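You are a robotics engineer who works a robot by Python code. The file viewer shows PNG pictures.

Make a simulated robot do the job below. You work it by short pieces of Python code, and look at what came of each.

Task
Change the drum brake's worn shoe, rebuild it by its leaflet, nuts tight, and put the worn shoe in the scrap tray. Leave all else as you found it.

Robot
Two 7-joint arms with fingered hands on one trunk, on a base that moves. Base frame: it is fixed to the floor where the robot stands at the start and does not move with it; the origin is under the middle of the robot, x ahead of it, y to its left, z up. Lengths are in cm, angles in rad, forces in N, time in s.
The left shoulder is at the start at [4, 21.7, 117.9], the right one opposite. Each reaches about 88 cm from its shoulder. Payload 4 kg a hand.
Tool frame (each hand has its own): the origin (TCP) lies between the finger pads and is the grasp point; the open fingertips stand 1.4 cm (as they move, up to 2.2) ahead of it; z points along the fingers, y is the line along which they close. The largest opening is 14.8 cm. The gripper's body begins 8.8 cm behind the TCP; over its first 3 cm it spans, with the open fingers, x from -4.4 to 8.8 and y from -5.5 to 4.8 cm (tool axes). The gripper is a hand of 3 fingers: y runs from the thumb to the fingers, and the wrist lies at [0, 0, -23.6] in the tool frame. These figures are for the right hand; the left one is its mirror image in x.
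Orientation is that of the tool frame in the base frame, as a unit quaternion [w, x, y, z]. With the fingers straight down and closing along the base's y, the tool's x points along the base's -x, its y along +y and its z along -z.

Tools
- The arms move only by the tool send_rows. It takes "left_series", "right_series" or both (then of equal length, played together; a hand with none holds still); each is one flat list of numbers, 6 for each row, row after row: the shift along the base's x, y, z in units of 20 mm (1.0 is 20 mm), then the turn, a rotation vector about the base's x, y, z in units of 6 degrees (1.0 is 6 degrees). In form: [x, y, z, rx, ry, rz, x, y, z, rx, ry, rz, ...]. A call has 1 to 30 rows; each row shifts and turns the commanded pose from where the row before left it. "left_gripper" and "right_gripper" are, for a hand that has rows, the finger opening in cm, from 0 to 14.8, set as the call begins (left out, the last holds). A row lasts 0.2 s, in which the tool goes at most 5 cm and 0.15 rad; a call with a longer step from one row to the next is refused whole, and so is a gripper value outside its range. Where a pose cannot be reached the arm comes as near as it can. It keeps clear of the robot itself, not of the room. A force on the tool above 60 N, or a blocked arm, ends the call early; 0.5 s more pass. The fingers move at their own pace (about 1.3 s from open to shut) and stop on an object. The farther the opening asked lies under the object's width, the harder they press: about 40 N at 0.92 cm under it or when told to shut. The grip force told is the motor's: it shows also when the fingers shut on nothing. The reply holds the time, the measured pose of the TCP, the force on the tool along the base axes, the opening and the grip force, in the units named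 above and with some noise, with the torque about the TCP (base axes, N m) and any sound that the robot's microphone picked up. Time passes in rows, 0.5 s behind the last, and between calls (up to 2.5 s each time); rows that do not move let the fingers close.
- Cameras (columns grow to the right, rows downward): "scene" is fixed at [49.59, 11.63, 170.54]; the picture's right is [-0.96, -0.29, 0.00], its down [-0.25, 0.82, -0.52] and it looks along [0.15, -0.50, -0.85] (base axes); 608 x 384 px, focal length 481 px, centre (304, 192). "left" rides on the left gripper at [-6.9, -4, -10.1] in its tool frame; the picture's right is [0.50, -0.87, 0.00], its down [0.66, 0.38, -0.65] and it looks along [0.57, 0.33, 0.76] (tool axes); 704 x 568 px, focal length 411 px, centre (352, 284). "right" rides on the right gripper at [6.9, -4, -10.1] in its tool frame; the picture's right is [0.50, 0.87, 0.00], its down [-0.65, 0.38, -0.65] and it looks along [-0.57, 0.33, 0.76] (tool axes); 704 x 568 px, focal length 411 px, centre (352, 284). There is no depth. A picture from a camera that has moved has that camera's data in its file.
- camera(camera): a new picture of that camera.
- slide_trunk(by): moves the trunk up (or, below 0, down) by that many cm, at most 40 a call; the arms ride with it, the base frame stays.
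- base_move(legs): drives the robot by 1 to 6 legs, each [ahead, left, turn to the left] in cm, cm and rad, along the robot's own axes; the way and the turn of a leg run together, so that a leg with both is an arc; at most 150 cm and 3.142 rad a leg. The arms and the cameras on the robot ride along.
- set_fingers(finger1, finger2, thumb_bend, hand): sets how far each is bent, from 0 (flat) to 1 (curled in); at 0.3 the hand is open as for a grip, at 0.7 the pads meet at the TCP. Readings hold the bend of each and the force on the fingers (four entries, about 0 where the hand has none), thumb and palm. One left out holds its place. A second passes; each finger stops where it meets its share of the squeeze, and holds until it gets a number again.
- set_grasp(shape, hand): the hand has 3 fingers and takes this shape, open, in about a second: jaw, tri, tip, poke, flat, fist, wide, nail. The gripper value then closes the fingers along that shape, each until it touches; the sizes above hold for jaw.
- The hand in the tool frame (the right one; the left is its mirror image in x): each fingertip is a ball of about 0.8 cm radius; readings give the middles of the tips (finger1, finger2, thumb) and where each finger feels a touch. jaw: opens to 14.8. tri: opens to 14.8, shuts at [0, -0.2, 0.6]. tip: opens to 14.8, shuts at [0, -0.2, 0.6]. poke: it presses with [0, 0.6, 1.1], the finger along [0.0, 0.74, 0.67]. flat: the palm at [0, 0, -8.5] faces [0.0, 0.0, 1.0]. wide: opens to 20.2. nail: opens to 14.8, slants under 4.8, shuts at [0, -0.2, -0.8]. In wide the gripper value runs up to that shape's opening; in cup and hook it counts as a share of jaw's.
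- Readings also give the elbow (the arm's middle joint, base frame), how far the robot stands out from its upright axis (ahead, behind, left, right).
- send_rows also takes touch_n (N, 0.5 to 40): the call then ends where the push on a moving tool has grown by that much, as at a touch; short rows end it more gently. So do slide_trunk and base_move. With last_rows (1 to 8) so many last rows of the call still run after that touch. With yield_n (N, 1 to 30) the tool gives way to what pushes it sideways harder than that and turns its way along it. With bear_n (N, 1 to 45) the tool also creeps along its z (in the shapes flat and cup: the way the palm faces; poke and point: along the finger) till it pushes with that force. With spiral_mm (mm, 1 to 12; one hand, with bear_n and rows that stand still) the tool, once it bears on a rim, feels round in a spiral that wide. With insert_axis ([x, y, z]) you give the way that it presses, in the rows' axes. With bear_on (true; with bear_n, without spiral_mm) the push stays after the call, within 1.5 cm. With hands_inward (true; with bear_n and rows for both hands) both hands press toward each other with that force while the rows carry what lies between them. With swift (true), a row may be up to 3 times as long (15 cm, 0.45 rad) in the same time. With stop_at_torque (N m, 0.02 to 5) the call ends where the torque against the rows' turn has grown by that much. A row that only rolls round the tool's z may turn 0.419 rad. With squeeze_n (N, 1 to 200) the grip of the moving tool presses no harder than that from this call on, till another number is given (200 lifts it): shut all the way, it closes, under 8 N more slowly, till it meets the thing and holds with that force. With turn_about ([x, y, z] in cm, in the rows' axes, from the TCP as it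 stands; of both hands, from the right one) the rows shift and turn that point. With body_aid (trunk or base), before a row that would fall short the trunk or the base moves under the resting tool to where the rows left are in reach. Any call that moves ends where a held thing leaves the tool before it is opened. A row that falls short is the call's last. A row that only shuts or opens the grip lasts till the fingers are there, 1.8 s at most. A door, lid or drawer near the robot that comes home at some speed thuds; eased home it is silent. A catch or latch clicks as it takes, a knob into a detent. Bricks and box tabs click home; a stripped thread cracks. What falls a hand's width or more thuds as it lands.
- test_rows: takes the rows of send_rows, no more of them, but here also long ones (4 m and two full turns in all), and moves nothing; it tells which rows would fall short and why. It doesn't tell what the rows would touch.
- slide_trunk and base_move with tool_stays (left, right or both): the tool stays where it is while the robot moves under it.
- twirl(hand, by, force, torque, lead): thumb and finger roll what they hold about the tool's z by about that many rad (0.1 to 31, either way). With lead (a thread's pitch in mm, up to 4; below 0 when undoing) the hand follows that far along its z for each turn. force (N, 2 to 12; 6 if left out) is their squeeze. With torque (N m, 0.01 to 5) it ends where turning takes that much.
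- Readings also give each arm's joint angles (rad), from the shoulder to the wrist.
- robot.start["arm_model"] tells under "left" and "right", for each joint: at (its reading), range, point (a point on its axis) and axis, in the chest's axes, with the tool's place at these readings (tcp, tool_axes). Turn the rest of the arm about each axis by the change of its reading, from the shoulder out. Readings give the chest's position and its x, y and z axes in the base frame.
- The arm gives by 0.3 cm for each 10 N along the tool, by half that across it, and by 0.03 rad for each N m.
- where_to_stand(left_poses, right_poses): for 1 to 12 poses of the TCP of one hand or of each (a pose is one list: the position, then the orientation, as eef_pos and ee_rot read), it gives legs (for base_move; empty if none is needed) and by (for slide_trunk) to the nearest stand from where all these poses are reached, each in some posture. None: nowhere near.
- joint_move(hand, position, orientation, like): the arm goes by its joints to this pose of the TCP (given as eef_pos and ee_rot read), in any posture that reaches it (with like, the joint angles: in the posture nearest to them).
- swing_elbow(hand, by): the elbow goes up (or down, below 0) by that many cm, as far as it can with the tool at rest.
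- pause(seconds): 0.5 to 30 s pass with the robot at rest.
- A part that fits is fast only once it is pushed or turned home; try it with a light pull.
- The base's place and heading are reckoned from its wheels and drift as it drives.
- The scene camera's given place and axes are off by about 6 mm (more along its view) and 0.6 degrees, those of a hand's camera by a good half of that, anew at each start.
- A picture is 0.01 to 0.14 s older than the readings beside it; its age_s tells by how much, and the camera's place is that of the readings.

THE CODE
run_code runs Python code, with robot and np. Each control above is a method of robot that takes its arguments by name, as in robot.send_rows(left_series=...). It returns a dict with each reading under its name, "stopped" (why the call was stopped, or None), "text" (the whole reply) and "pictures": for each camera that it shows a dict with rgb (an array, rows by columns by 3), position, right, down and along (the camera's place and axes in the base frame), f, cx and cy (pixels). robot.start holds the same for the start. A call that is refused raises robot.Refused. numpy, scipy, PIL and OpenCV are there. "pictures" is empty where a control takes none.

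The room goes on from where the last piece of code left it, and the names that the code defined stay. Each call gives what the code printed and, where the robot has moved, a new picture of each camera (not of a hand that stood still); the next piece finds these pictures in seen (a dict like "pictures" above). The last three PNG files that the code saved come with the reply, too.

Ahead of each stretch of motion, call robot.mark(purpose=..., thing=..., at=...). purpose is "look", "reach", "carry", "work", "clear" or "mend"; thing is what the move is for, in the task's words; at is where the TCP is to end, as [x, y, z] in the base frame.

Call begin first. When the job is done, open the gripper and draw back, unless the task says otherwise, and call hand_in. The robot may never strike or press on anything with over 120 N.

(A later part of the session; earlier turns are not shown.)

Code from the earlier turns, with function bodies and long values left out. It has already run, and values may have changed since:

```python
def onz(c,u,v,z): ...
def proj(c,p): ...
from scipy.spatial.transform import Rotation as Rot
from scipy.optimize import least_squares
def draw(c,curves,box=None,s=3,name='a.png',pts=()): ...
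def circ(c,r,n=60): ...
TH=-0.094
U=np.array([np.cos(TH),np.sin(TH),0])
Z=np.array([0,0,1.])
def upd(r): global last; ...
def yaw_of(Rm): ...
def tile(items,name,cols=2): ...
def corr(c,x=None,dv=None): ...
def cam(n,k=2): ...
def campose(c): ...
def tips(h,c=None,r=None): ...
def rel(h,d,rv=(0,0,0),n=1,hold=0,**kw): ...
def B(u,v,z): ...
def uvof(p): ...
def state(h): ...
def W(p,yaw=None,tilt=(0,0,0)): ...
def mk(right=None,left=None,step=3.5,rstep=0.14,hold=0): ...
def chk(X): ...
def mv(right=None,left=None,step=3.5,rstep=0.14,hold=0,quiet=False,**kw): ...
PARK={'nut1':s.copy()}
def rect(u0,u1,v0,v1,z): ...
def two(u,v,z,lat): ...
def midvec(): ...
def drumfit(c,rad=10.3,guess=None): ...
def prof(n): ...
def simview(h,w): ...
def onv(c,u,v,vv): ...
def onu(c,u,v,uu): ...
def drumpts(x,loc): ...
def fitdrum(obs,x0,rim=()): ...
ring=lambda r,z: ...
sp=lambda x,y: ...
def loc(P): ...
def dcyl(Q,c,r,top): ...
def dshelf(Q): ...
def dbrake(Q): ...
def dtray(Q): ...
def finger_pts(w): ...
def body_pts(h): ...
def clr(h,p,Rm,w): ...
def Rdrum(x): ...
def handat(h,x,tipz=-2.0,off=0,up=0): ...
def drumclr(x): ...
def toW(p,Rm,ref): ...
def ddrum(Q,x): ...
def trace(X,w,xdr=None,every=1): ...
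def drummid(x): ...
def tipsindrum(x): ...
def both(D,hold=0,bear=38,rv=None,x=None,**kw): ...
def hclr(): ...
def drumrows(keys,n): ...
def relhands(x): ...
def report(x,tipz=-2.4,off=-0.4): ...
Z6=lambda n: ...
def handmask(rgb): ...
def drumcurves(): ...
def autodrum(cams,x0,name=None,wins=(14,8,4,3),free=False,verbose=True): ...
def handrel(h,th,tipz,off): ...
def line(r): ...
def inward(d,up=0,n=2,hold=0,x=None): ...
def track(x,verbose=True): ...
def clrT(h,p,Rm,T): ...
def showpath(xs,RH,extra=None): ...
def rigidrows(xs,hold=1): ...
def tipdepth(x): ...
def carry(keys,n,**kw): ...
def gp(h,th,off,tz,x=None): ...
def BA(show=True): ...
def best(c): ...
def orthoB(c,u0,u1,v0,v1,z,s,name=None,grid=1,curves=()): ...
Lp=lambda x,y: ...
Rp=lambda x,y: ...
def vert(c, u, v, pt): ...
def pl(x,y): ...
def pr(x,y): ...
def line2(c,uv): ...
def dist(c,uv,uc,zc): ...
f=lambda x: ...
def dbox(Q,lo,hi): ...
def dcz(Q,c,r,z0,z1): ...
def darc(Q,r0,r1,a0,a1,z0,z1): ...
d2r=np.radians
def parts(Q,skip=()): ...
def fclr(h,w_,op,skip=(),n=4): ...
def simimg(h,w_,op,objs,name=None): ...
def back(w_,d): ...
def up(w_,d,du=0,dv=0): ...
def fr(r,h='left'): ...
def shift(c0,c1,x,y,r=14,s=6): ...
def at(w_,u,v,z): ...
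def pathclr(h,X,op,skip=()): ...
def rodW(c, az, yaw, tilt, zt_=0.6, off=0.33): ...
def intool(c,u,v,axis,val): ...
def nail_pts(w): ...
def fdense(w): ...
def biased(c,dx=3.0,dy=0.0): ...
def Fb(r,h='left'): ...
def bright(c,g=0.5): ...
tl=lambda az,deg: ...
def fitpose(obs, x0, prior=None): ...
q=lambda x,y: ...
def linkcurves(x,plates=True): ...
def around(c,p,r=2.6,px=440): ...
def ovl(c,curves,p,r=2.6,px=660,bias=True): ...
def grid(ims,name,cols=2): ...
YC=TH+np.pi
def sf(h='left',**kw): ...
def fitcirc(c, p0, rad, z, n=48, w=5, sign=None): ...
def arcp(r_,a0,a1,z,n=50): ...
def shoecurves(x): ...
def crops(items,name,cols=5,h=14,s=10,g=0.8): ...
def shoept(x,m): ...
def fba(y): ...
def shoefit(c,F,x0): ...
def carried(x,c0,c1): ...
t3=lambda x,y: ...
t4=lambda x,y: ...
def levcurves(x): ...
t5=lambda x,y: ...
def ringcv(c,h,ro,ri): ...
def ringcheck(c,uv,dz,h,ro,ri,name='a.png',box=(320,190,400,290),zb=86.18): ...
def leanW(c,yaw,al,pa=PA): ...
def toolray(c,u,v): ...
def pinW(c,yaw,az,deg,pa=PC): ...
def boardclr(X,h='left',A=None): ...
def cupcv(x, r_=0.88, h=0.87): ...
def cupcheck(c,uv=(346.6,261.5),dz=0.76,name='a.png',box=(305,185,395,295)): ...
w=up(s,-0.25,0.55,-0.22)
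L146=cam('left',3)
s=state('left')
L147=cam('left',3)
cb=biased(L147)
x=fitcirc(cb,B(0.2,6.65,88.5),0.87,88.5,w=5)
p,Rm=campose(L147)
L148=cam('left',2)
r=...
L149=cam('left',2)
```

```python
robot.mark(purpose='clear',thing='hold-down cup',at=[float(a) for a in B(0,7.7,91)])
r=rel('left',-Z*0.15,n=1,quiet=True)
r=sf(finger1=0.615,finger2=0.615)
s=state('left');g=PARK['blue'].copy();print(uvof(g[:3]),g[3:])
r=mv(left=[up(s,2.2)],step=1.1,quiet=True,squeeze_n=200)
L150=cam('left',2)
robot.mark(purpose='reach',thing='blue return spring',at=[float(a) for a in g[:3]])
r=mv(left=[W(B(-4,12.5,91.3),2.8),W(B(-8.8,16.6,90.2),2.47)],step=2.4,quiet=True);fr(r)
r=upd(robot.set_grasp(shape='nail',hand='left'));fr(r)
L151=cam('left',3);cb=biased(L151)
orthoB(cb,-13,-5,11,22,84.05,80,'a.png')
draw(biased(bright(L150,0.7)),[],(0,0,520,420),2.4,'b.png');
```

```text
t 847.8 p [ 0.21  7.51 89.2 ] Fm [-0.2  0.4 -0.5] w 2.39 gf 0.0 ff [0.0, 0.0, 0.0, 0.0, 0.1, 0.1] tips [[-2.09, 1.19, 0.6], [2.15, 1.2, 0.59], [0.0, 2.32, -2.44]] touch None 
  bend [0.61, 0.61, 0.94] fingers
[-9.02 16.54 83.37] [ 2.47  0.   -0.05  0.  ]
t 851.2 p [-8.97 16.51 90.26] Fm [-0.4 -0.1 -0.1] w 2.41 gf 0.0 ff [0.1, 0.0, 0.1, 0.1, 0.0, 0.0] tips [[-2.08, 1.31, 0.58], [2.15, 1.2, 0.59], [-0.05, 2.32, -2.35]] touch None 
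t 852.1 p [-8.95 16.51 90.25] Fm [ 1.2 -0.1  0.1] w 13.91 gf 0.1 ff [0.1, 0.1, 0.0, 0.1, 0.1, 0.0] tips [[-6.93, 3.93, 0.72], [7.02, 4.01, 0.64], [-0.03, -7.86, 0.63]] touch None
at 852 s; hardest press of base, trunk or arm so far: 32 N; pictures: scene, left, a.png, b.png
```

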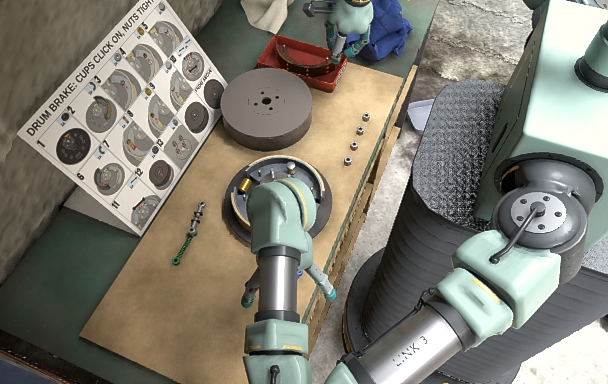

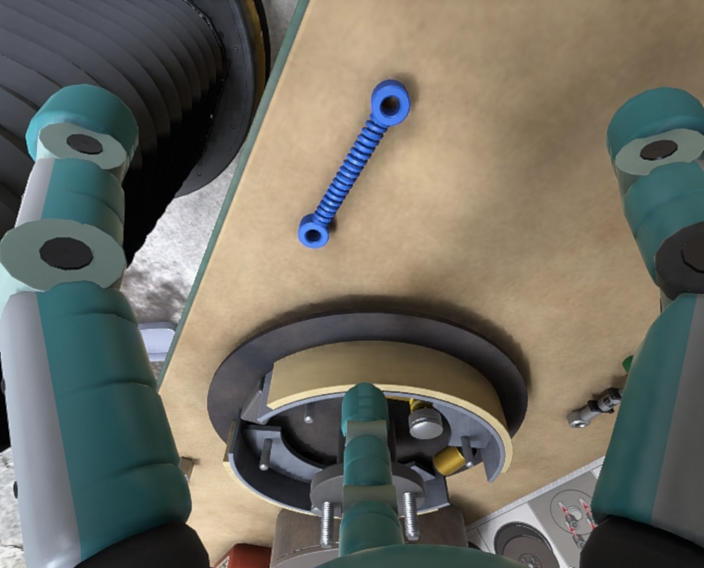

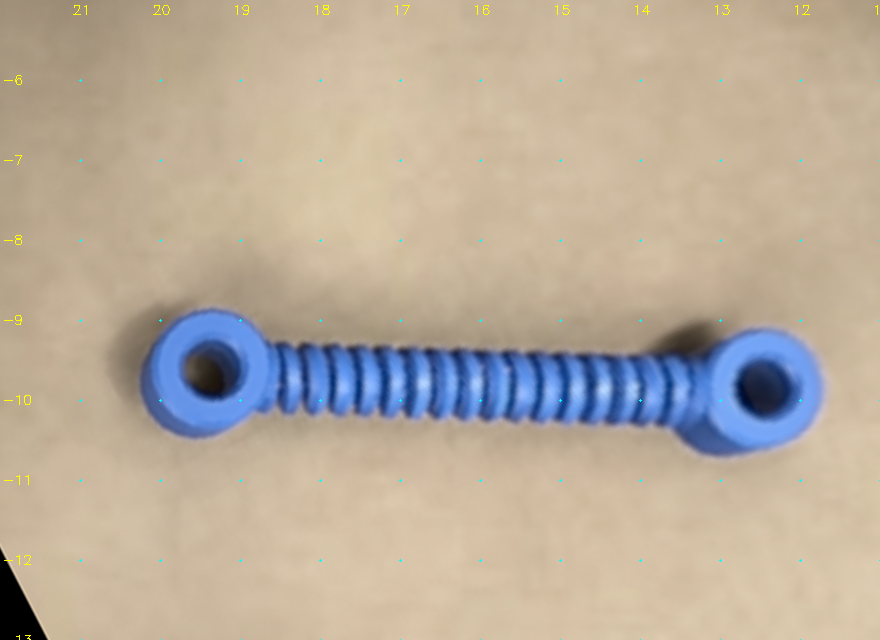

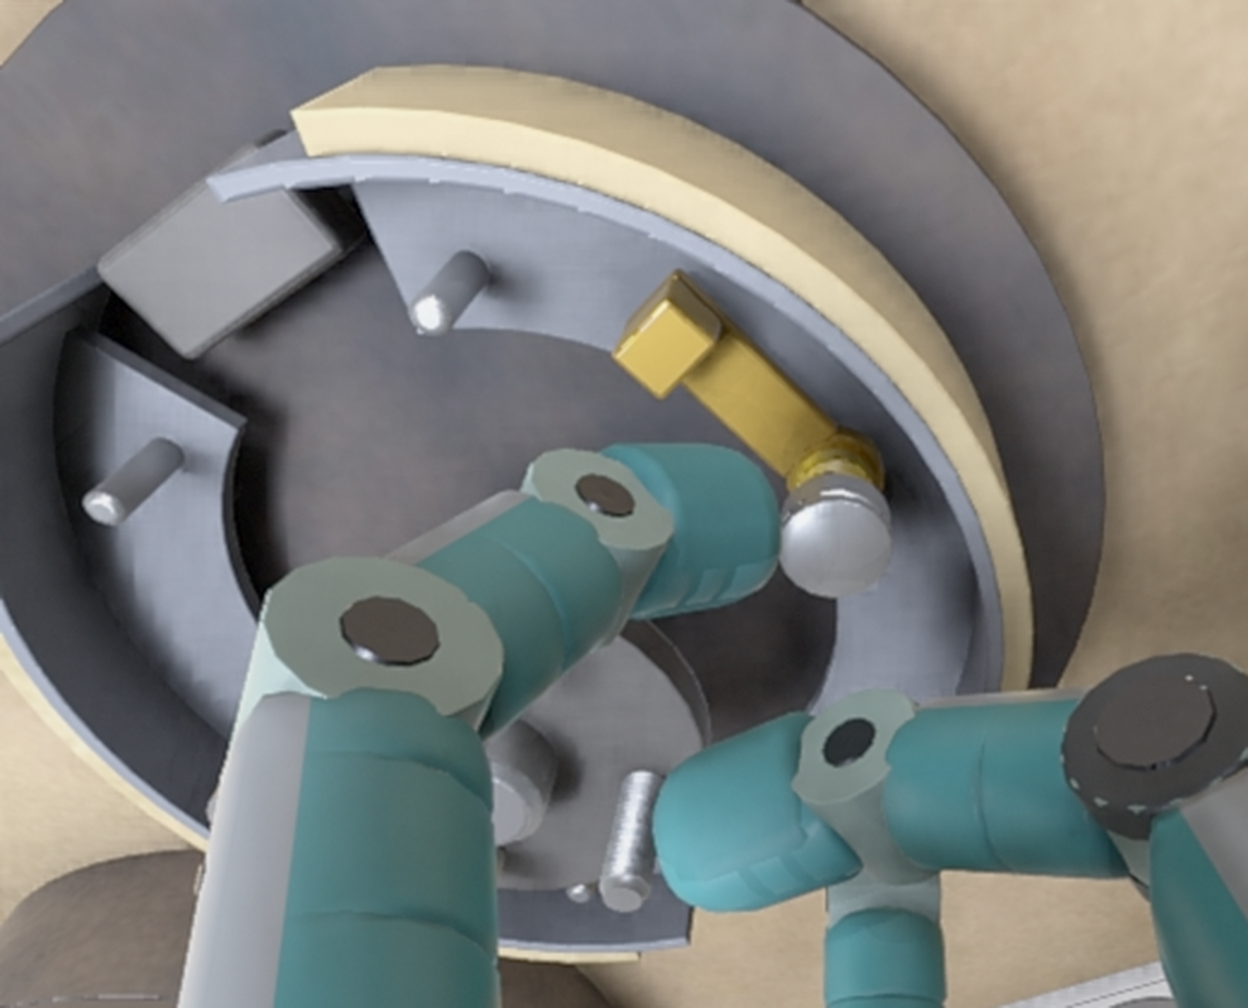

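```python
azb=d2r(178)+TH;yb=azb-d2r(30)
g=rodW(B(-9.68,15.95,83.7),azb,yb,0,zt_=-0.4,off=0.33);print(uvof(g[:3]).round(2),yb)
r=mv(left=[up(g,3.5),up(g,1.7)],step=0.8,hold=2,quiet=True,left_gripper=2.9);fr(r)
L152=cam('left',3);cb=biased(L152)
orthoB(cb,-13,-5,11,22,84.1,80,'a.png');
```

```text
[-9.35 15.94 83.3 ] 2.489087292951608
t 855.0 p [-9.41 15.66 84.91] Fm [ 0.  -0.1 -0.2] w 2.85 gf 0.0 ff [0.0, 0.0, 0.0, 0.0, 0.0, 0.0] tips [[-1.88, 1.09, -0.88], [1.87, 1.19, -0.82], [0.09, -2.27, -0.79]] touch None
at 855 s; hardest press of base, trunk or arm so far: 32 N; pictures: scene, left, a.png
```

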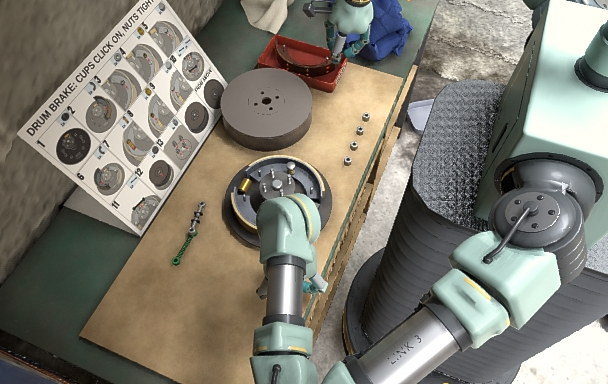

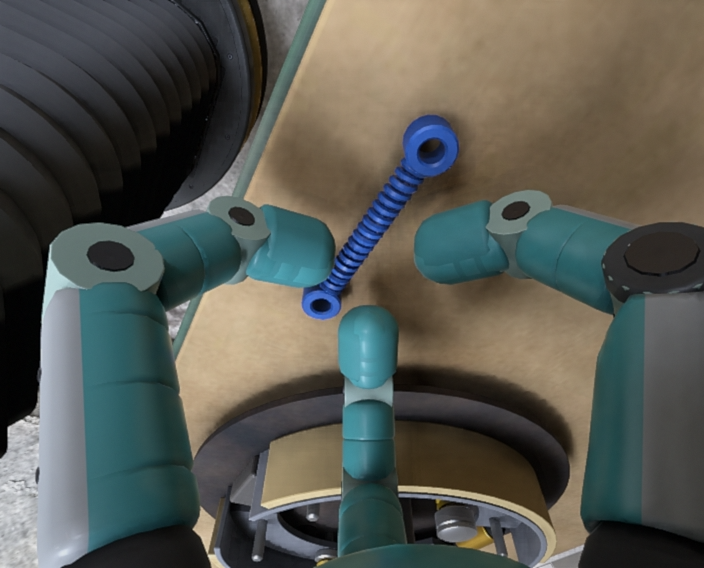

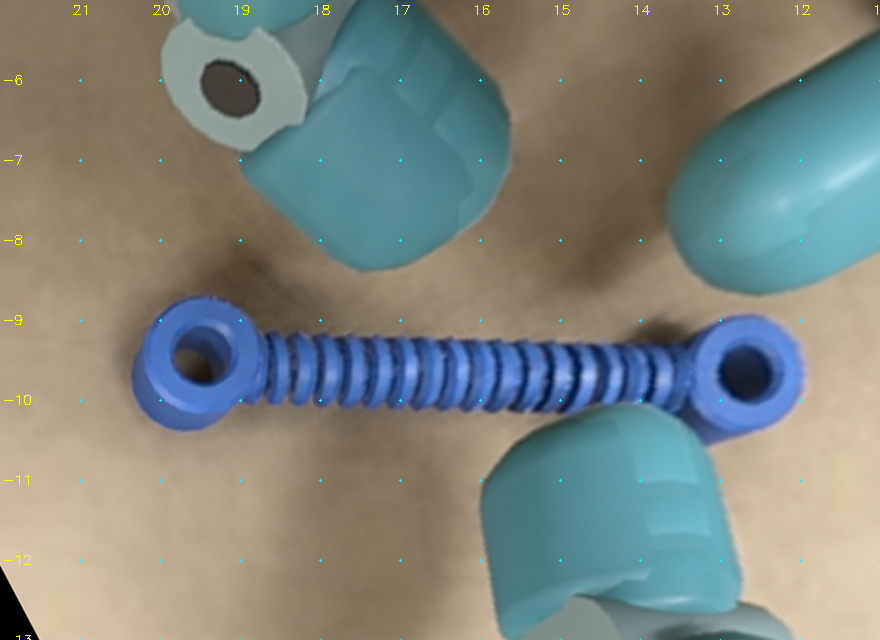

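```python
p,Rm=campose(L152);pc=uvof(p);s=state('left');print(pc.round(2),uvof(s[:3]).round(2))
g=rodW(B(-9.53,16.05,83.7),azb,yb,0,zt_=-0.4,off=0.33);d=uvof(g[:3])-pc
w=up(s,0,d[0],0.7*d[1]);w[2]=83.75
r=mv(left=[w],step=0.6,quiet=True)
r=mv(left=[up(w,-0.7)],step=0.12,quiet=True,touch_n=2.5);fr(r)
L153=cam('left',2);p,Rm=campose(L153);print(uvof(p).round(2))
i1=orthoB(biased(L153),-13,-5,11,22,84.1,80,'a.png');
```

```text
[-9.34 15.7  85.01] [-9.43 15.96 84.9 ]
t 857.9 p [-9.3  16.17 83.12] Fm [-0.2  0.6  1.5] w 2.92 gf 0.1 ff [0.1, 1.5, 0.0, 0.0, 0.1, 0.0] tips [[-2.0, 1.08, -0.76], [1.92, 1.13, -0.76], [0.09, -2.27, -0.79]] touch [None, [1.6, 1.03, 0.0], None] 
[-9.29 16.26 83.14]
at 858 s; hardest press of base, trunk or arm so far: 32 N; pictures: scene, left, a.png
```

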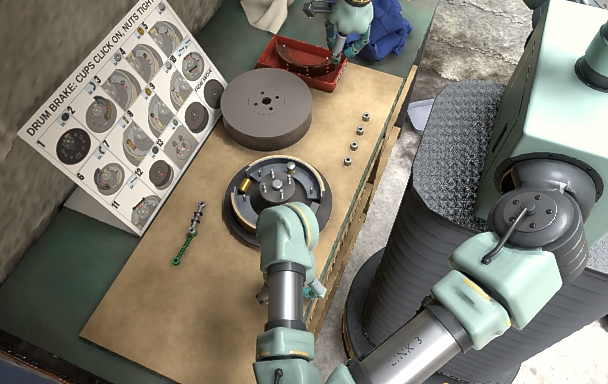

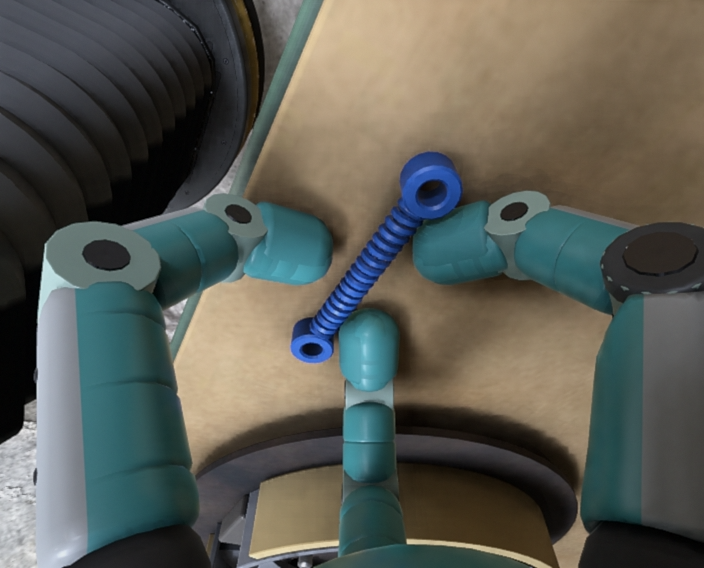

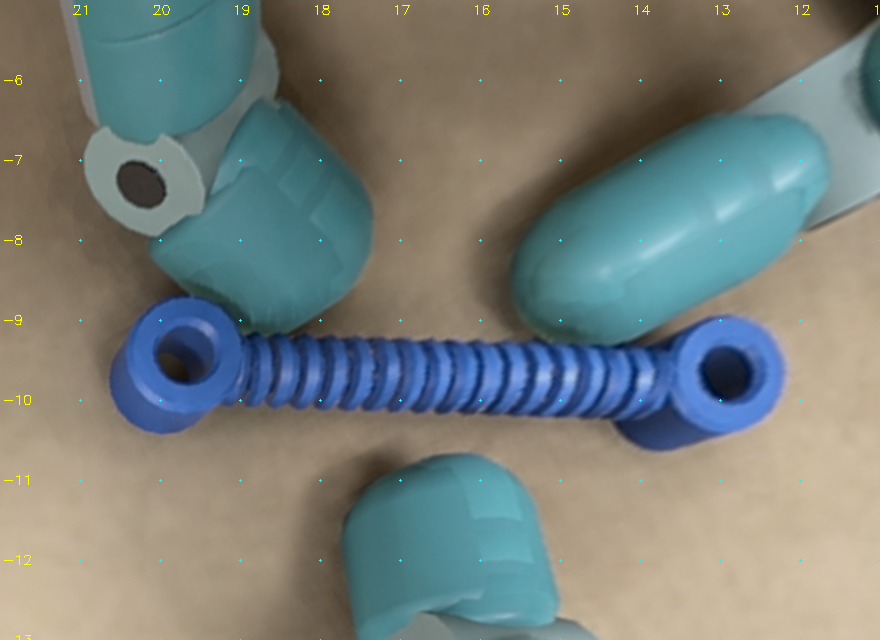

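```python
r=rel('left',Z*0,n=8,quiet=True,left_gripper=0,squeeze_n=6);fr(r)
for i in range(3):
    if r['left_gripper_force']>4.5: break
    r=rel('left',Z*0,n=5,quiet=True);fr(r)
L154=cam('left',2)
```

```text
t 859.9 p [-9.32 16.14 83.15] Fm [ 0.4 -0.2  2. ] w 0.43 gf 4.1 ff [5.6, 5.6, 0.0, 0.0, 5.7, 0.1] tips [[-1.32, 0.8, -0.81], [0.65, 0.39, -0.74], [-0.07, -0.8, -0.84]] touch [[-0.92, 0.53, -0.57], [0.33, 0.23, -0.54], [-0.13, -0.42, -0.51]] 
t 861.0 p [-9.31 16.14 83.15] Fm [ 0.  -0.7  2. ] w 0.42 gf 5.4 ff [5.8, 5.6, 0.0, 0.0, 5.7, 0.0] tips [[-1.32, 0.8, -0.81], [0.65, 0.39, -0.74], [-0.07, -0.8, -0.84]] touch [[-0.89, 0.51, -0.59], [0.31, 0.21, -0.52], [0.0, -0.28, -0.52]]
at 861 s; hardest press of base, trunk or arm so far: 32 N; pictures: scene, left
```

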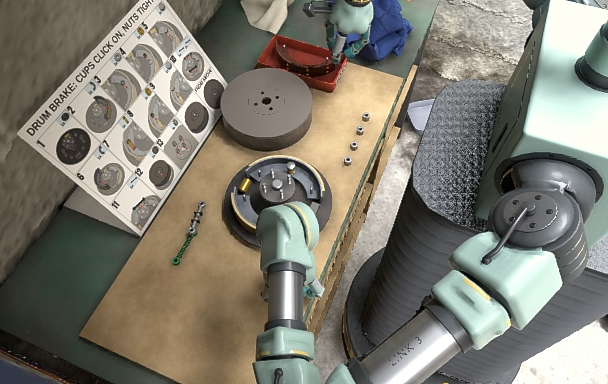

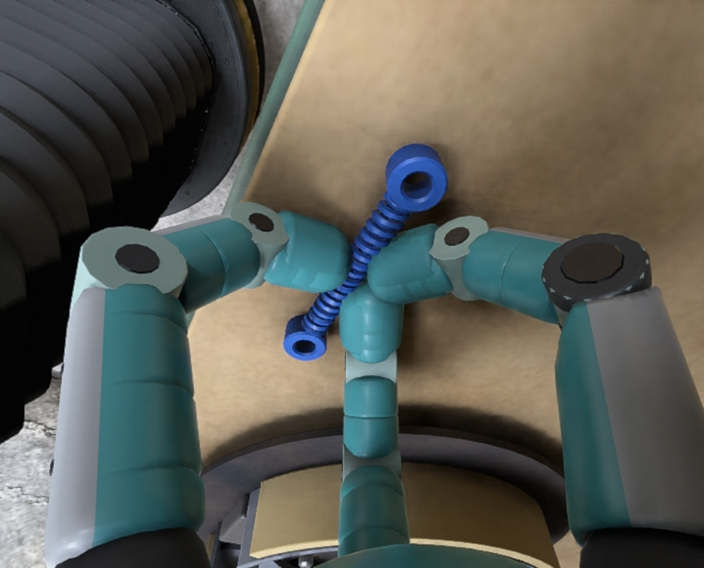

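```python
s=state('left')
robot.mark(purpose='carry',thing='blue return spring',at=[float(a) for a in B(-5.3,0,86.3)])
r=mv(left=[up(s,2.0)],step=0.6,hold=1,quiet=True);fr(r)
L155=cam('left',3)
tile([(bright(c,0.7),(270,130,470,380),3.5) for c in (L154,L155)],'a.png')
for op in (0.01,1.6):
  for tilt in (0,4,8):
    for z in (88.2,87.2,86.6,86.0):
        w_=rodW(B(-5.76,0,z+0.4),azb,yb,d2r(tilt),zt_=-0.45,off=0.55);print(op,tilt,z,fclr('left',w_,-op,skip=()))
```

```text
t 862.5 p [-9.18 16.27 85.01] Fm [ 0.  -0.5  0. ] w 0.4 gf 4.2 ff [4.5, 5.1, 0.0, 0.0, 5.6, 0.1] tips [[-1.32, 0.8, -0.81], [0.65, 0.39, -0.74], [-0.07, -0.8, -0.84]] touch [[-0.9, 0.48, -0.64], [0.3, 0.1, -0.44], [0.02, -0.29, -0.49]] 
0.01 0 88.2 [('flange', -0.19), ('studs', 0.49), ('pins', 1.24), ('rimR', 1.42)]
0.01 0 87.2 [('flange', -0.15), ('studs', 0.49), ('pins', 0.76), ('rimR', 1.03)]
0.01 0 86.6 [('flange', -0.11), ('studs', 0.51), ('webR', 0.55), ('webL', 0.63)]
0.01 0 86.0 [('flange', -0.03), ('webR', 0.1), ('anchor', 0.1), ('webL', 0.2)]
0.01 4 88.2 [('flange', -0.14), ('studs', 0.58), ('pins', 1.28), ('rimR', 1.34)]
0.01 4 87.2 [('flange', -0.1), ('studs', 0.58), ('pins', 0.75), ('rimR', 0.99)]
0.01 4 86.6 [('flange', -0.02), ('studs', 0.6), ('webR', 0.6), ('pins', 0.61)]
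0.01 4 86.0 [('anchor', 0.04), ('flange', 0.06), ('webR', 0.13), ('webL', 0.23)]
0.01 8 88.2 [('flange', -0.07), ('studs', 0.67), ('rimR', 1.26), ('pins', 1.32)]
0.01 8 87.2 [('flange', -0.05), ('studs', 0.67), ('pins', 0.75), ('rimR', 0.97)]
0.01 8 86.6 [('flange', 0.05), ('anchor', 0.55), ('pins', 0.57), ('webR', 0.65)]
0.01 8 86.0 [('anchor', -0.03), ('webR', 0.16), ('flange', 0.17), ('webL', 0.26)]
1.6 0 88.2 [('flange', -0.23), ('studs', 0.46), ('pins', 1.12), ('rimR', 1.26)]
1.6 0 87.2 [('flange', -0.06), ('studs', 0.55), ('pins', 0.7), ('rimR', 0.94)]
1.6 0 86.6 [('flange', 0.09), ('anchor', 0.52), ('webR', 0.63), ('pins', 0.65)]
1.6 0 86.0 [('anchor', -0.08), ('webR', 0.2), ('flange', 0.21), ('webL', 0.26)]
1.6 4 88.2 [('flange', -0.18), ('studs', 0.52), ('pins', 1.17), ('rimR', 1.19)]
1.6 4 87.2 [('flange', -0.07), ('studs', 0.57), ('pins', 0.69), ('rimR', 0.93)]
1.6 4 86.6 [('flange', 0.13), ('anchor', 0.44), ('pins', 0.6), ('webR', 0.69)]
1.6 4 86.0 [('anchor', -0.16), ('webR', 0.24), ('flange', 0.26), ('webL', 0.3)]
1.6 8 88.2 [('flange', -0.13), ('studs', 0.59), ('rimR', 1.12), ('rimL', 1.21)]
1.6 8 87.2 [('flange', -0.06), ('studs', 0.61), ('pins', 0.69), ('rimR', 0.93)]
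1.6 8 86.6 [('flange', 0.18), ('anchor', 0.36), ('pins', 0.55), ('webR', 0.76)]
1.6 8 86.0 [('anchor', -0.24), ('webR', 0.29), ('flange', 0.32), ('webL', 0.34)]
at 863 s; hardest press of base, trunk or arm so far: 32 N; pictures: scene, left, a.png
```

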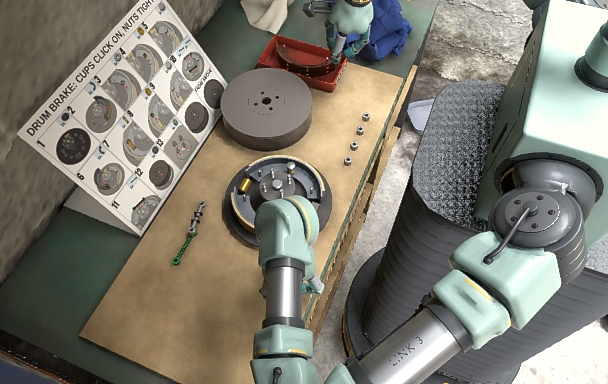

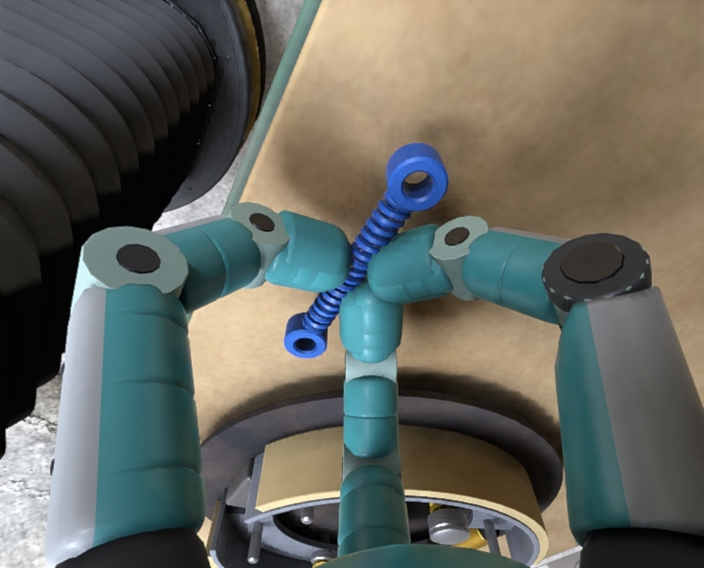

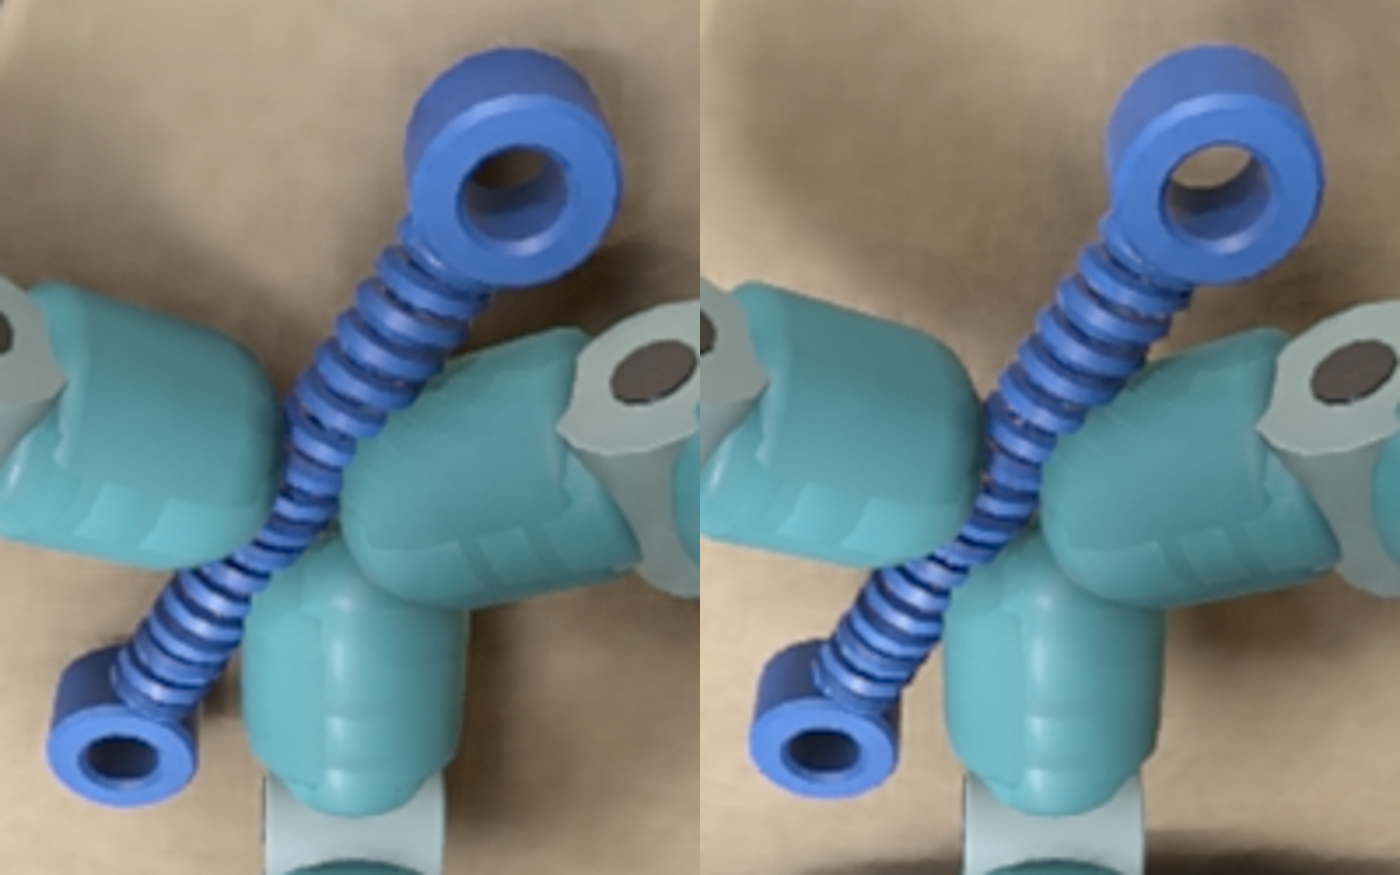

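```python
def eyesT(c,uvs,z):
    cb=biased(c);p,Rm=campose(c);return np.array([(onz(cb,*uv,z)-p)@Rm for uv in uvs])
E0=eyesT(L154,[(416.9,184.9),(304.3,346.6)],84.1);print(E0.round(2),np.linalg.norm(E0[0]-E0[1]).round(2))
def eyes_from(c,uvs,L,mid0):
    R_=[toolray(c,*uv) for uv in uvs]
    f=lambda t:np.r_[(np.linalg.norm(R_[0][0]+R_[0][1]*t[0]-R_[1][0]-R_[1][1]*t[1])-L)/0.02,((R_[0][0]+R_[0][1]*t[0]+R_[1][0]+R_[1][1]*t[1])/2-mid0)/0.05]
    t=least_squares(f,[11,14]).x;return np.array([R_[i][0]+R_[i][1]*t[i] for i in (0,1)])
EB=eyes_from(L155,[(417.4,184.3),(304.9,344.0)],np.linalg.norm(E0[0]-E0[1]),E0.mean(0));print(EB.round(2))
cb=biased(L150);PNL=onz(cb,178.3,131.3,87.85);PNR=onz(cb,42.5,211.3,87.85);print('pins',uvof(PNL).round(2),uvof(PNR).round(2),np.linalg.norm(PNL-PNR).round(2))
def linkW(E,P0,P1,zb,tilt,out):
    # pose that puts the eyes' bottoms (0.8 under their tops E) over the pins P0,P1 at height zb; hand rolled by tilt toward side 'out'
    a=E[0]-E[1];a/=np.linalg.norm(a);n=np.array([0,0,1.])-a*a[2];n/=np.linalg.norm(n)
    A=P0-P1;A[2]=0;A/=np.linalg.norm(A);N=-Z*np.cos(tilt)-out*np.sin(tilt);N=N-A*(A@N);N/=np.linalg.norm(N)
    Rm=np.stack([A,N,np.cross(A,N)],1)@np.stack([a,n,np.cross(a,n)],1).T
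    c=(P0+P1)/2;c[2]=zb;p=c-Rm@(E.mean(0)+0.8*n)
    zt=Rm[:,2];ax=np.cross([0,0,-1.],zt);s_=np.linalg.norm(ax);tv=ax/s_*np.arctan2(s_,-zt[2]) if s_>1e-9 else np.zeros(3)
    y=yaw_of(Rot.from_rotvec(-tv).as_matrix()@Rm);y+=2*np.pi*np.round((state('left')[3]-y)/(2*np.pi));return np.r_[p,y,tv]
PNL=B(-5.58,3.42,87.85);PNR=B(-5.92,-3.42,87.85)
wB=linkW(EB,PNL,PNR,88.45,d2r(5),-U);print(uvof(wB[:3]).round(2),wB[3:].round(3))
ks=[at(state('left'),-9.5,14,87.6),at(wB,-8.6,6,89.5),at(wB,-6.9,1.0,89.1),up(wB,0,-0.15)]
X=mk(left=ks,step=1.8,rstep=0.1,hold=2);print(chk(X)[:40]);pathclr('left',X,-0.01)
```

```text
[[-2.33 -2.58 -0.91]
 [ 1.23  3.2  -0.95]] 6.79
[[-2.36 -2.61 -0.95]
 [ 1.21  3.17 -0.86]]
pins [-5.59  3.49 87.85] [-5.96 -3.23 87.85] 6.74
[-5.11 -0.11 88.4 ] [ 2.44 -0.03 -0.08 -0.  ]
every row is in reach
left fingertips at
15 rows [('flange', (-0.19, 14)), ('studs', (0.51, 14)), ('rimL', (0.9, 9)), ('pins', (1.31, 12))]
at 863 s; hardest press of base, trunk or arm so far: 32 N; pictures: scene
```

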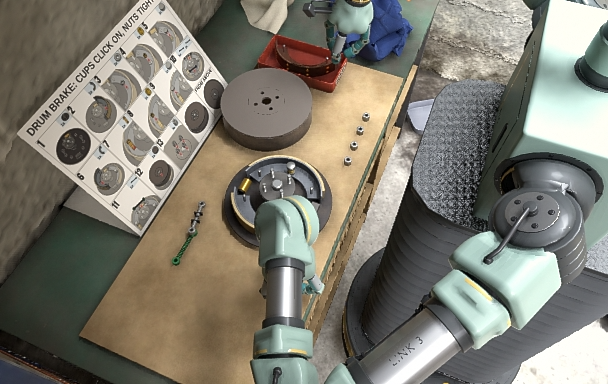

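```python
ks=[at(state('left'),-9.5,14,87.6),at(wB,-8.6,6,89.5),at(wB,-6.9,1.0,89.0),up(wB,0,-0.45)]
r=mv(left=ks,step=1.8,rstep=0.1,hold=2,quiet=True);fr(r)
L156=cam('left',4)
def linkcheck(c,E,pins,name='a.png',r_=1.3):
    cb=biased(c);p,Rm=campose(c);a=E[0]-E[1];a/=np.linalg.norm(a);n=np.array([0,0,1.])-a*a[2];n/=np.linalg.norm(n);b=np.cross(n,a)
    t=np.linspace(0,2*np.pi,41)[:,None];ring=np.cos(t)*a+np.sin(t)*b;ims=[]
    for e,P in zip(E,pins):
        bot=p+Rm@(e+0.8*n);print('eye bottom',uvof(bot).round(2),'pin',uvof(P).round(2))
        cv=[p+(e+0.7*ring)@Rm.T,p+(e+0.37*ring)@Rm.T,p+(e+0.8*n+0.37*ring)@Rm.T,circ(P,0.25),circ(P-Z*2.0,0.25)]
        m=(bot+P-Z*0.7)/2;ims.append(ovl(c,cv,m,r=r_*1.4,px=660))
    grid(ims,name)
linkcheck(L156,EB,[PNL,PNR])
```

```text
t 865.7 p [-5.58 -0.21 88.42] Fm [-0.2  0.3 -0.6] w 0.41 gf 3.6 ff [4.3, 5.1, 0.0, 0.1, 5.6, 0.0] tips [[-1.32, 0.8, -0.81], [0.65, 0.39, -0.74], [-0.07, -0.8, -0.84]] touch [[-0.86, 0.44, -0.51], [0.37, 0.04, -0.52], [0.01, -0.32, -0.48]] 
eye bottom [-6.15  3.17 88.52] pin [-5.58  3.42 87.85]
eye bottom [-6.53 -3.62 88.53] pin [-5.92 -3.42 87.85]
at 866 s; hardest press of base, trunk or arm so far: 32 N; pictures: scene, left, a.png
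```

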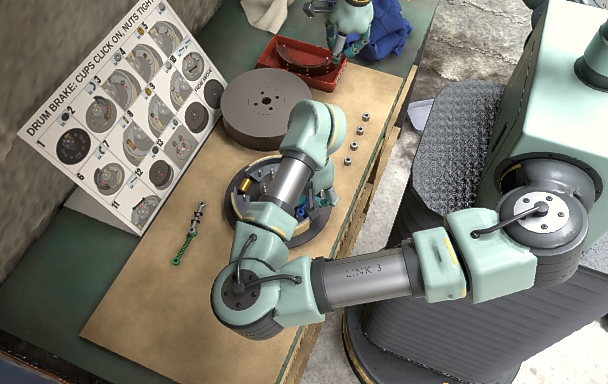

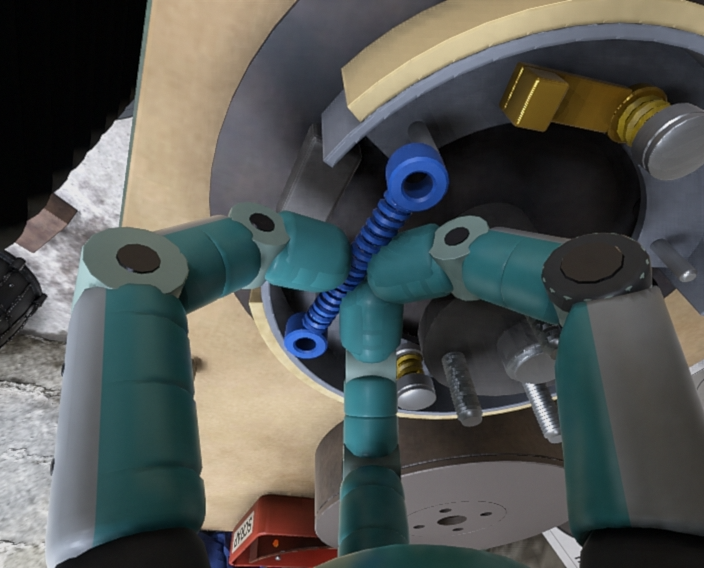

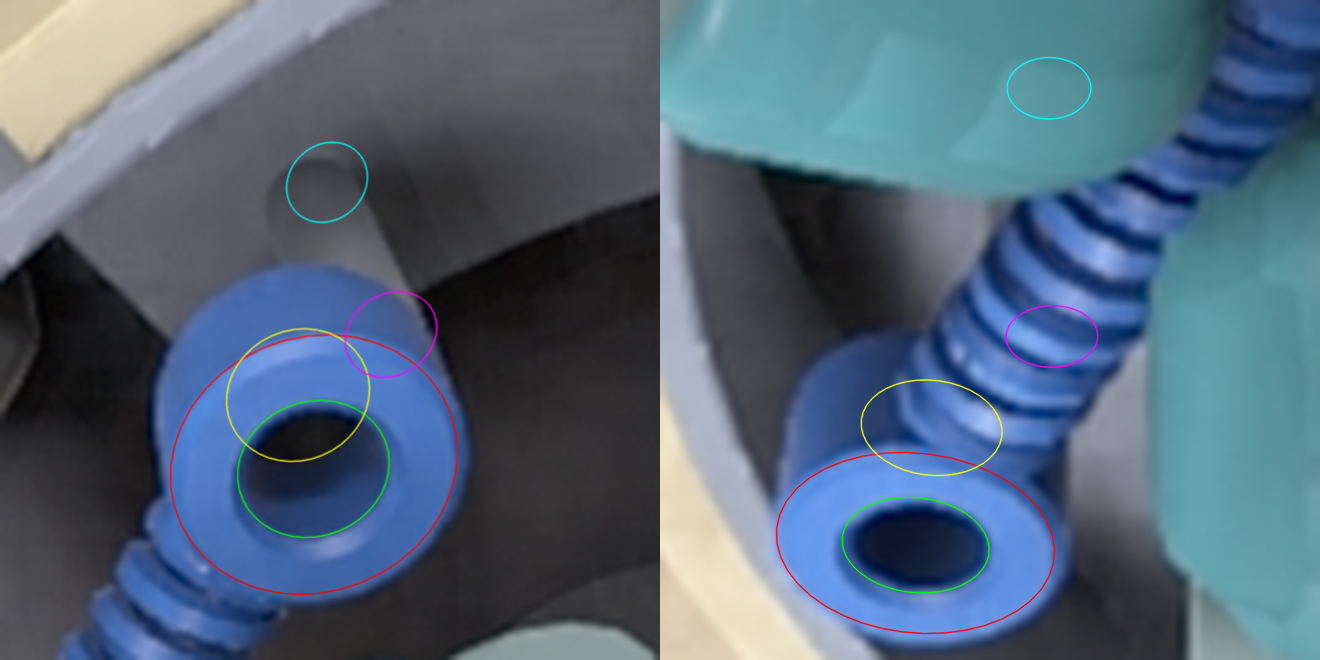

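```python
it=[]
for nm in ('L150','L140','L145','L113','L108','L104'):
    c=globals()[nm];it+=[(nm+k,c,proj(biased(c),P)) for k,P in (('NL',PNL),('NR',PNR))]
for nm in ('L151','L155'):
    c=globals()[nm];it+=[(nm+k,c,np.clip(proj(biased(c),P),14,[690,554])) for k,P in (('NL',PNL),('NR',PNR))]
it+=[('L156base',L156,proj(biased(L156),PNL-2*Z))]
crops(it,'a.png',cols=6,h=12,s=10)
```

```text
at 866 s; hardest press of base, trunk or arm so far: 32 N; pictures: a.png
```

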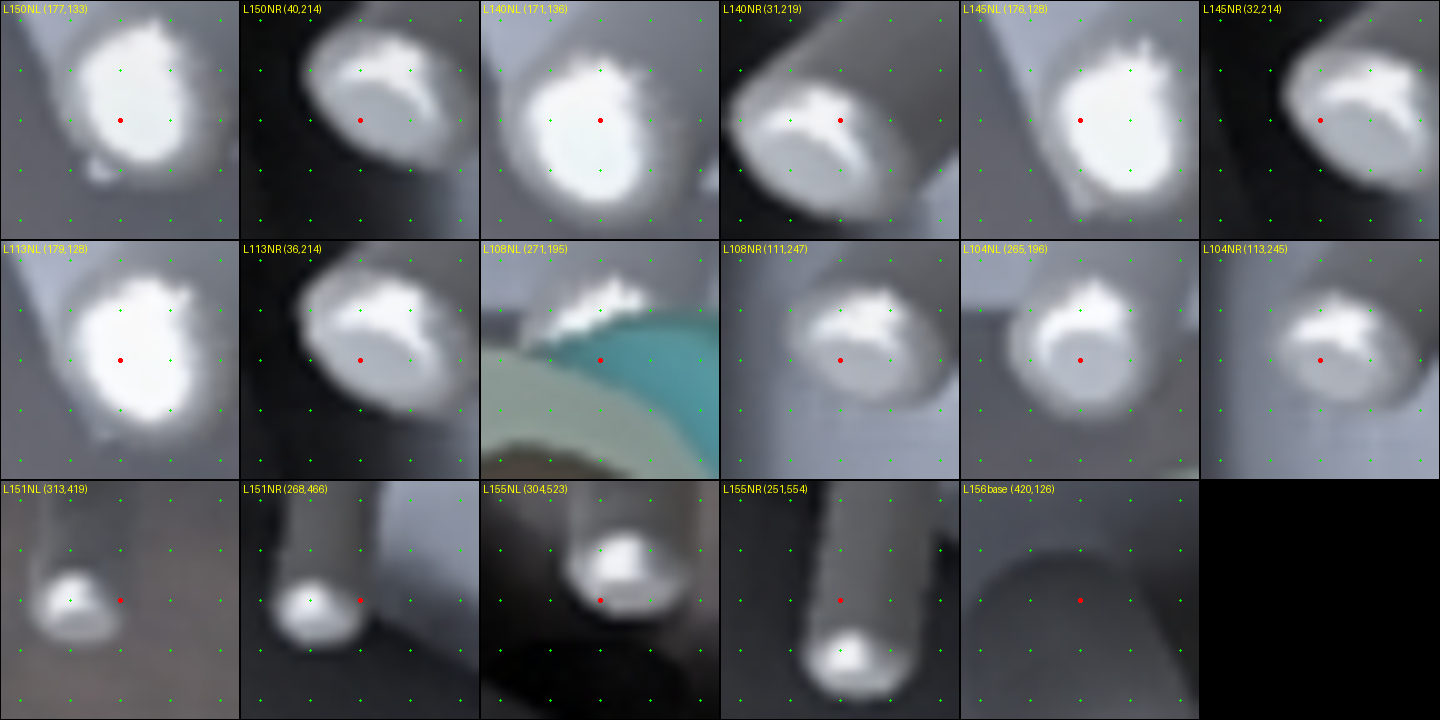

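```python
def smallBA(obs,P0,sp=0.07,sr=0.005,sig=0.5,extra=None):
    ns=list(obs);ks=list(P0);cs={n:(biased(globals()[n]) if n[0]=='L' else corr(globals()[n])) for n in ns};m=len(ks)
    def f(y):
        P=dict(zip(ks,y[:3*m].reshape(m,3)));e=[]
        for j,n in enumerate(ns):
            d=y[3*m+6*j:3*m+6*j+6];c=dict(cs[n]);Rr=Rot.from_rotvec(d[3:]).as_matrix()
            c.update(position=c['position']+d[:3],right=Rr@c['right'],down=Rr@c['down'],along=Rr@c['along'])
            for k,uv in obs[n].items(): e+=list((proj(c,B(*P[k]))-uv)/sig)
            e+=list(d[:3]/sp)+list(d[3:]/sr)
        return np.r_[e,extra(P)] if extra else np.array(e)
    so=least_squares(f,np.r_[np.ravel([P0[k] for k in ks]),np.zeros(6*len(ns))]);print('rms',np.sqrt((so.fun**2).mean()).round(2))
    return dict(zip(ks,so.x[:3*m].reshape(m,3)))
ob={'L150':dict(NL=(178.2,132.7),NR=(41.8,213.2)),'L140':dict(NL=(169.7,139.5),NR=(27.3,224.0)),'L145':dict(NL=(179.8,130.3),NR=(36.2,215.7)),'L113':dict(NL=(180.5,129.5),NR=(37.4,214.2)),'L104':dict(NL=(265.7,196.6),NR=(114.5,245.8)),'L151':dict(NL=(308.8,421.5),NR=(263.8,469.2)),'L155':dict(NL=(306.8,522.7),NR=(252.8,562.3))}
P=smallBA(ob,dict(NL=uvof(PNL),NR=uvof(PNR)));print({k:v.round(2) for k,v in P.items()},(P['NR']-P['NL']).round(2))
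cb=biased(L156);p,Rm=campose(L156)
base=uvof(onz(cb,417.3,130.6,P['NL'][2]-1.95));print('left pin in this picture',base.round(2))
EB2=eyes_from(L156,[(417.9,185.3),(305.6,344.8)],6.77,EB.mean(0));print(EB2.round(2))
a=EB2[0]-EB2[1];n=np.array([0,0,1.]);print([uvof(p+Rm@(e+0.8*n)).round(2) for e in EB2],uvof(p).round(2))
```

```text
rms 0.43
{'NL': array([-5.55,  3.46, 87.93]), 'NR': array([-5.9 , -3.3 , 87.99])} [-0.35 -6.76  0.05]
left pin in this picture [-5.64  3.3  85.98]
[[-2.33 -2.61 -0.95]
 [ 1.23  3.15 -0.89]]
[array([-6.13,  3.14, 88.52]), array([-6.5 , -3.62, 88.56])] [-5.7  -0.33 88.48]
at 866 s; hardest press of base, trunk or arm so far: 32 N; pictures: none, as the robot has not moved
```

```python
s=state('left');r=mv(left=[up(s,-0.35,0.42,0.16)],step=0.2,hold=2,quiet=True,touch_n=2.5);fr(r)
L157=cam('left',4);p,Rm=campose(L157)
PNL=B(*P['NL']);PNR=B(*P['NR'])
linkcheck(L157,EB2,[PNL,PNR])
```

```text
t 867.2 p [-5.21 -0.06 88.16] Fm [ 0.1 -0.1 -0.2] w 0.41 gf 4.3 ff [4.3, 5.2, 0.0, 0.0, 5.5, 0.0] tips [[-1.32, 0.8, -0.81], [0.65, 0.39, -0.74], [-0.07, -0.8, -0.84]] touch [[-0.97, 0.45, -0.65], [0.32, 0.04, -0.51], [0.04, -0.35, -0.58]] 
eye bottom [-5.73  3.4  88.28] pin [-5.55  3.46 87.93]
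eye bottom [-6.1  -3.36 88.33] pin [-5.9  -3.3  87.99]
at 867 s; hardest press of base, trunk or arm so far: 32 N; pictures: scene, left, a.png
```

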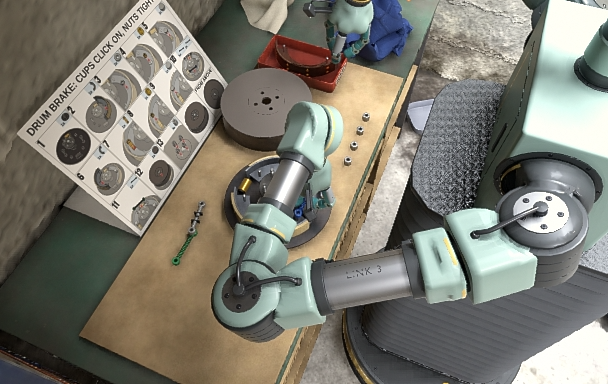

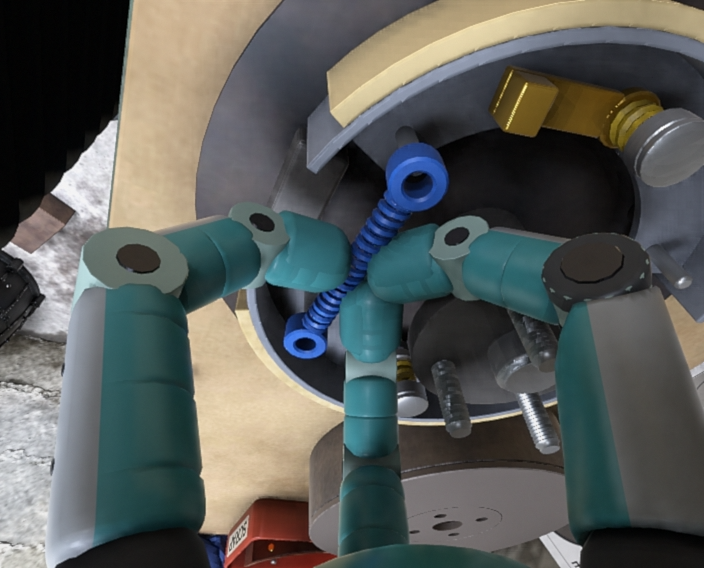

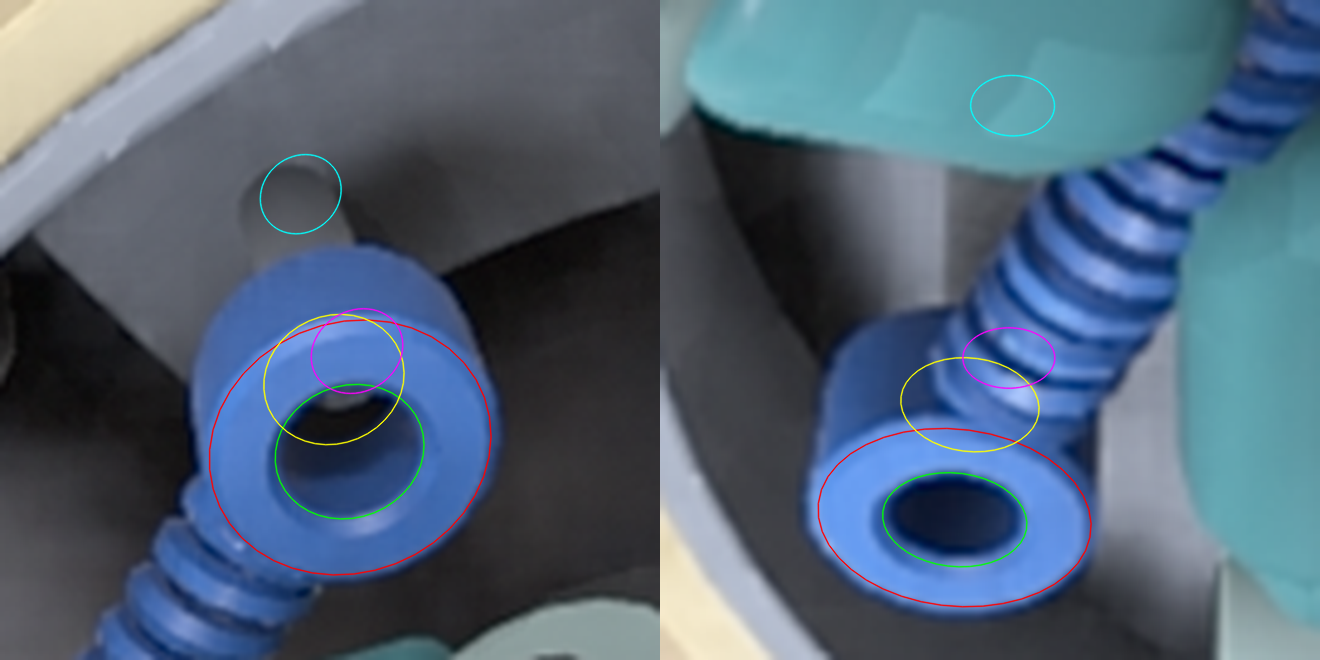

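```python
s=state('left');r=mv(left=[up(s,-1.15,0.03,-0.02)],step=0.14,hold=1,quiet=True,touch_n=2.0);fr(r)
L158=cam('left',4)
linkcheck(L158,EB2,[PNL,PNR])
```

```text
t 870.5 p [-5.21 -0.1  86.98] Fm [ 1.1 -0.8  0.2] w 0.35 gf 5.2 ff [5.1, 5.2, 0.0, 0.1, 6.9, 0.1] tips [[-1.3, 0.77, -0.82], [0.75, 0.32, -0.74], [-0.07, -0.8, -0.84]] touch [[-0.84, 0.43, -0.45], [0.35, 0.27, -0.48], [-0.13, -0.29, -0.36]] 
eye bottom [-5.66  3.42 87.06] pin [-5.55  3.46 87.93]
eye bottom [-6.03 -3.34 87.11] pin [-5.9  -3.3  87.99]
at 871 s; hardest press of base, trunk or arm so far: 32 N; pictures: scene, left, a.png
```

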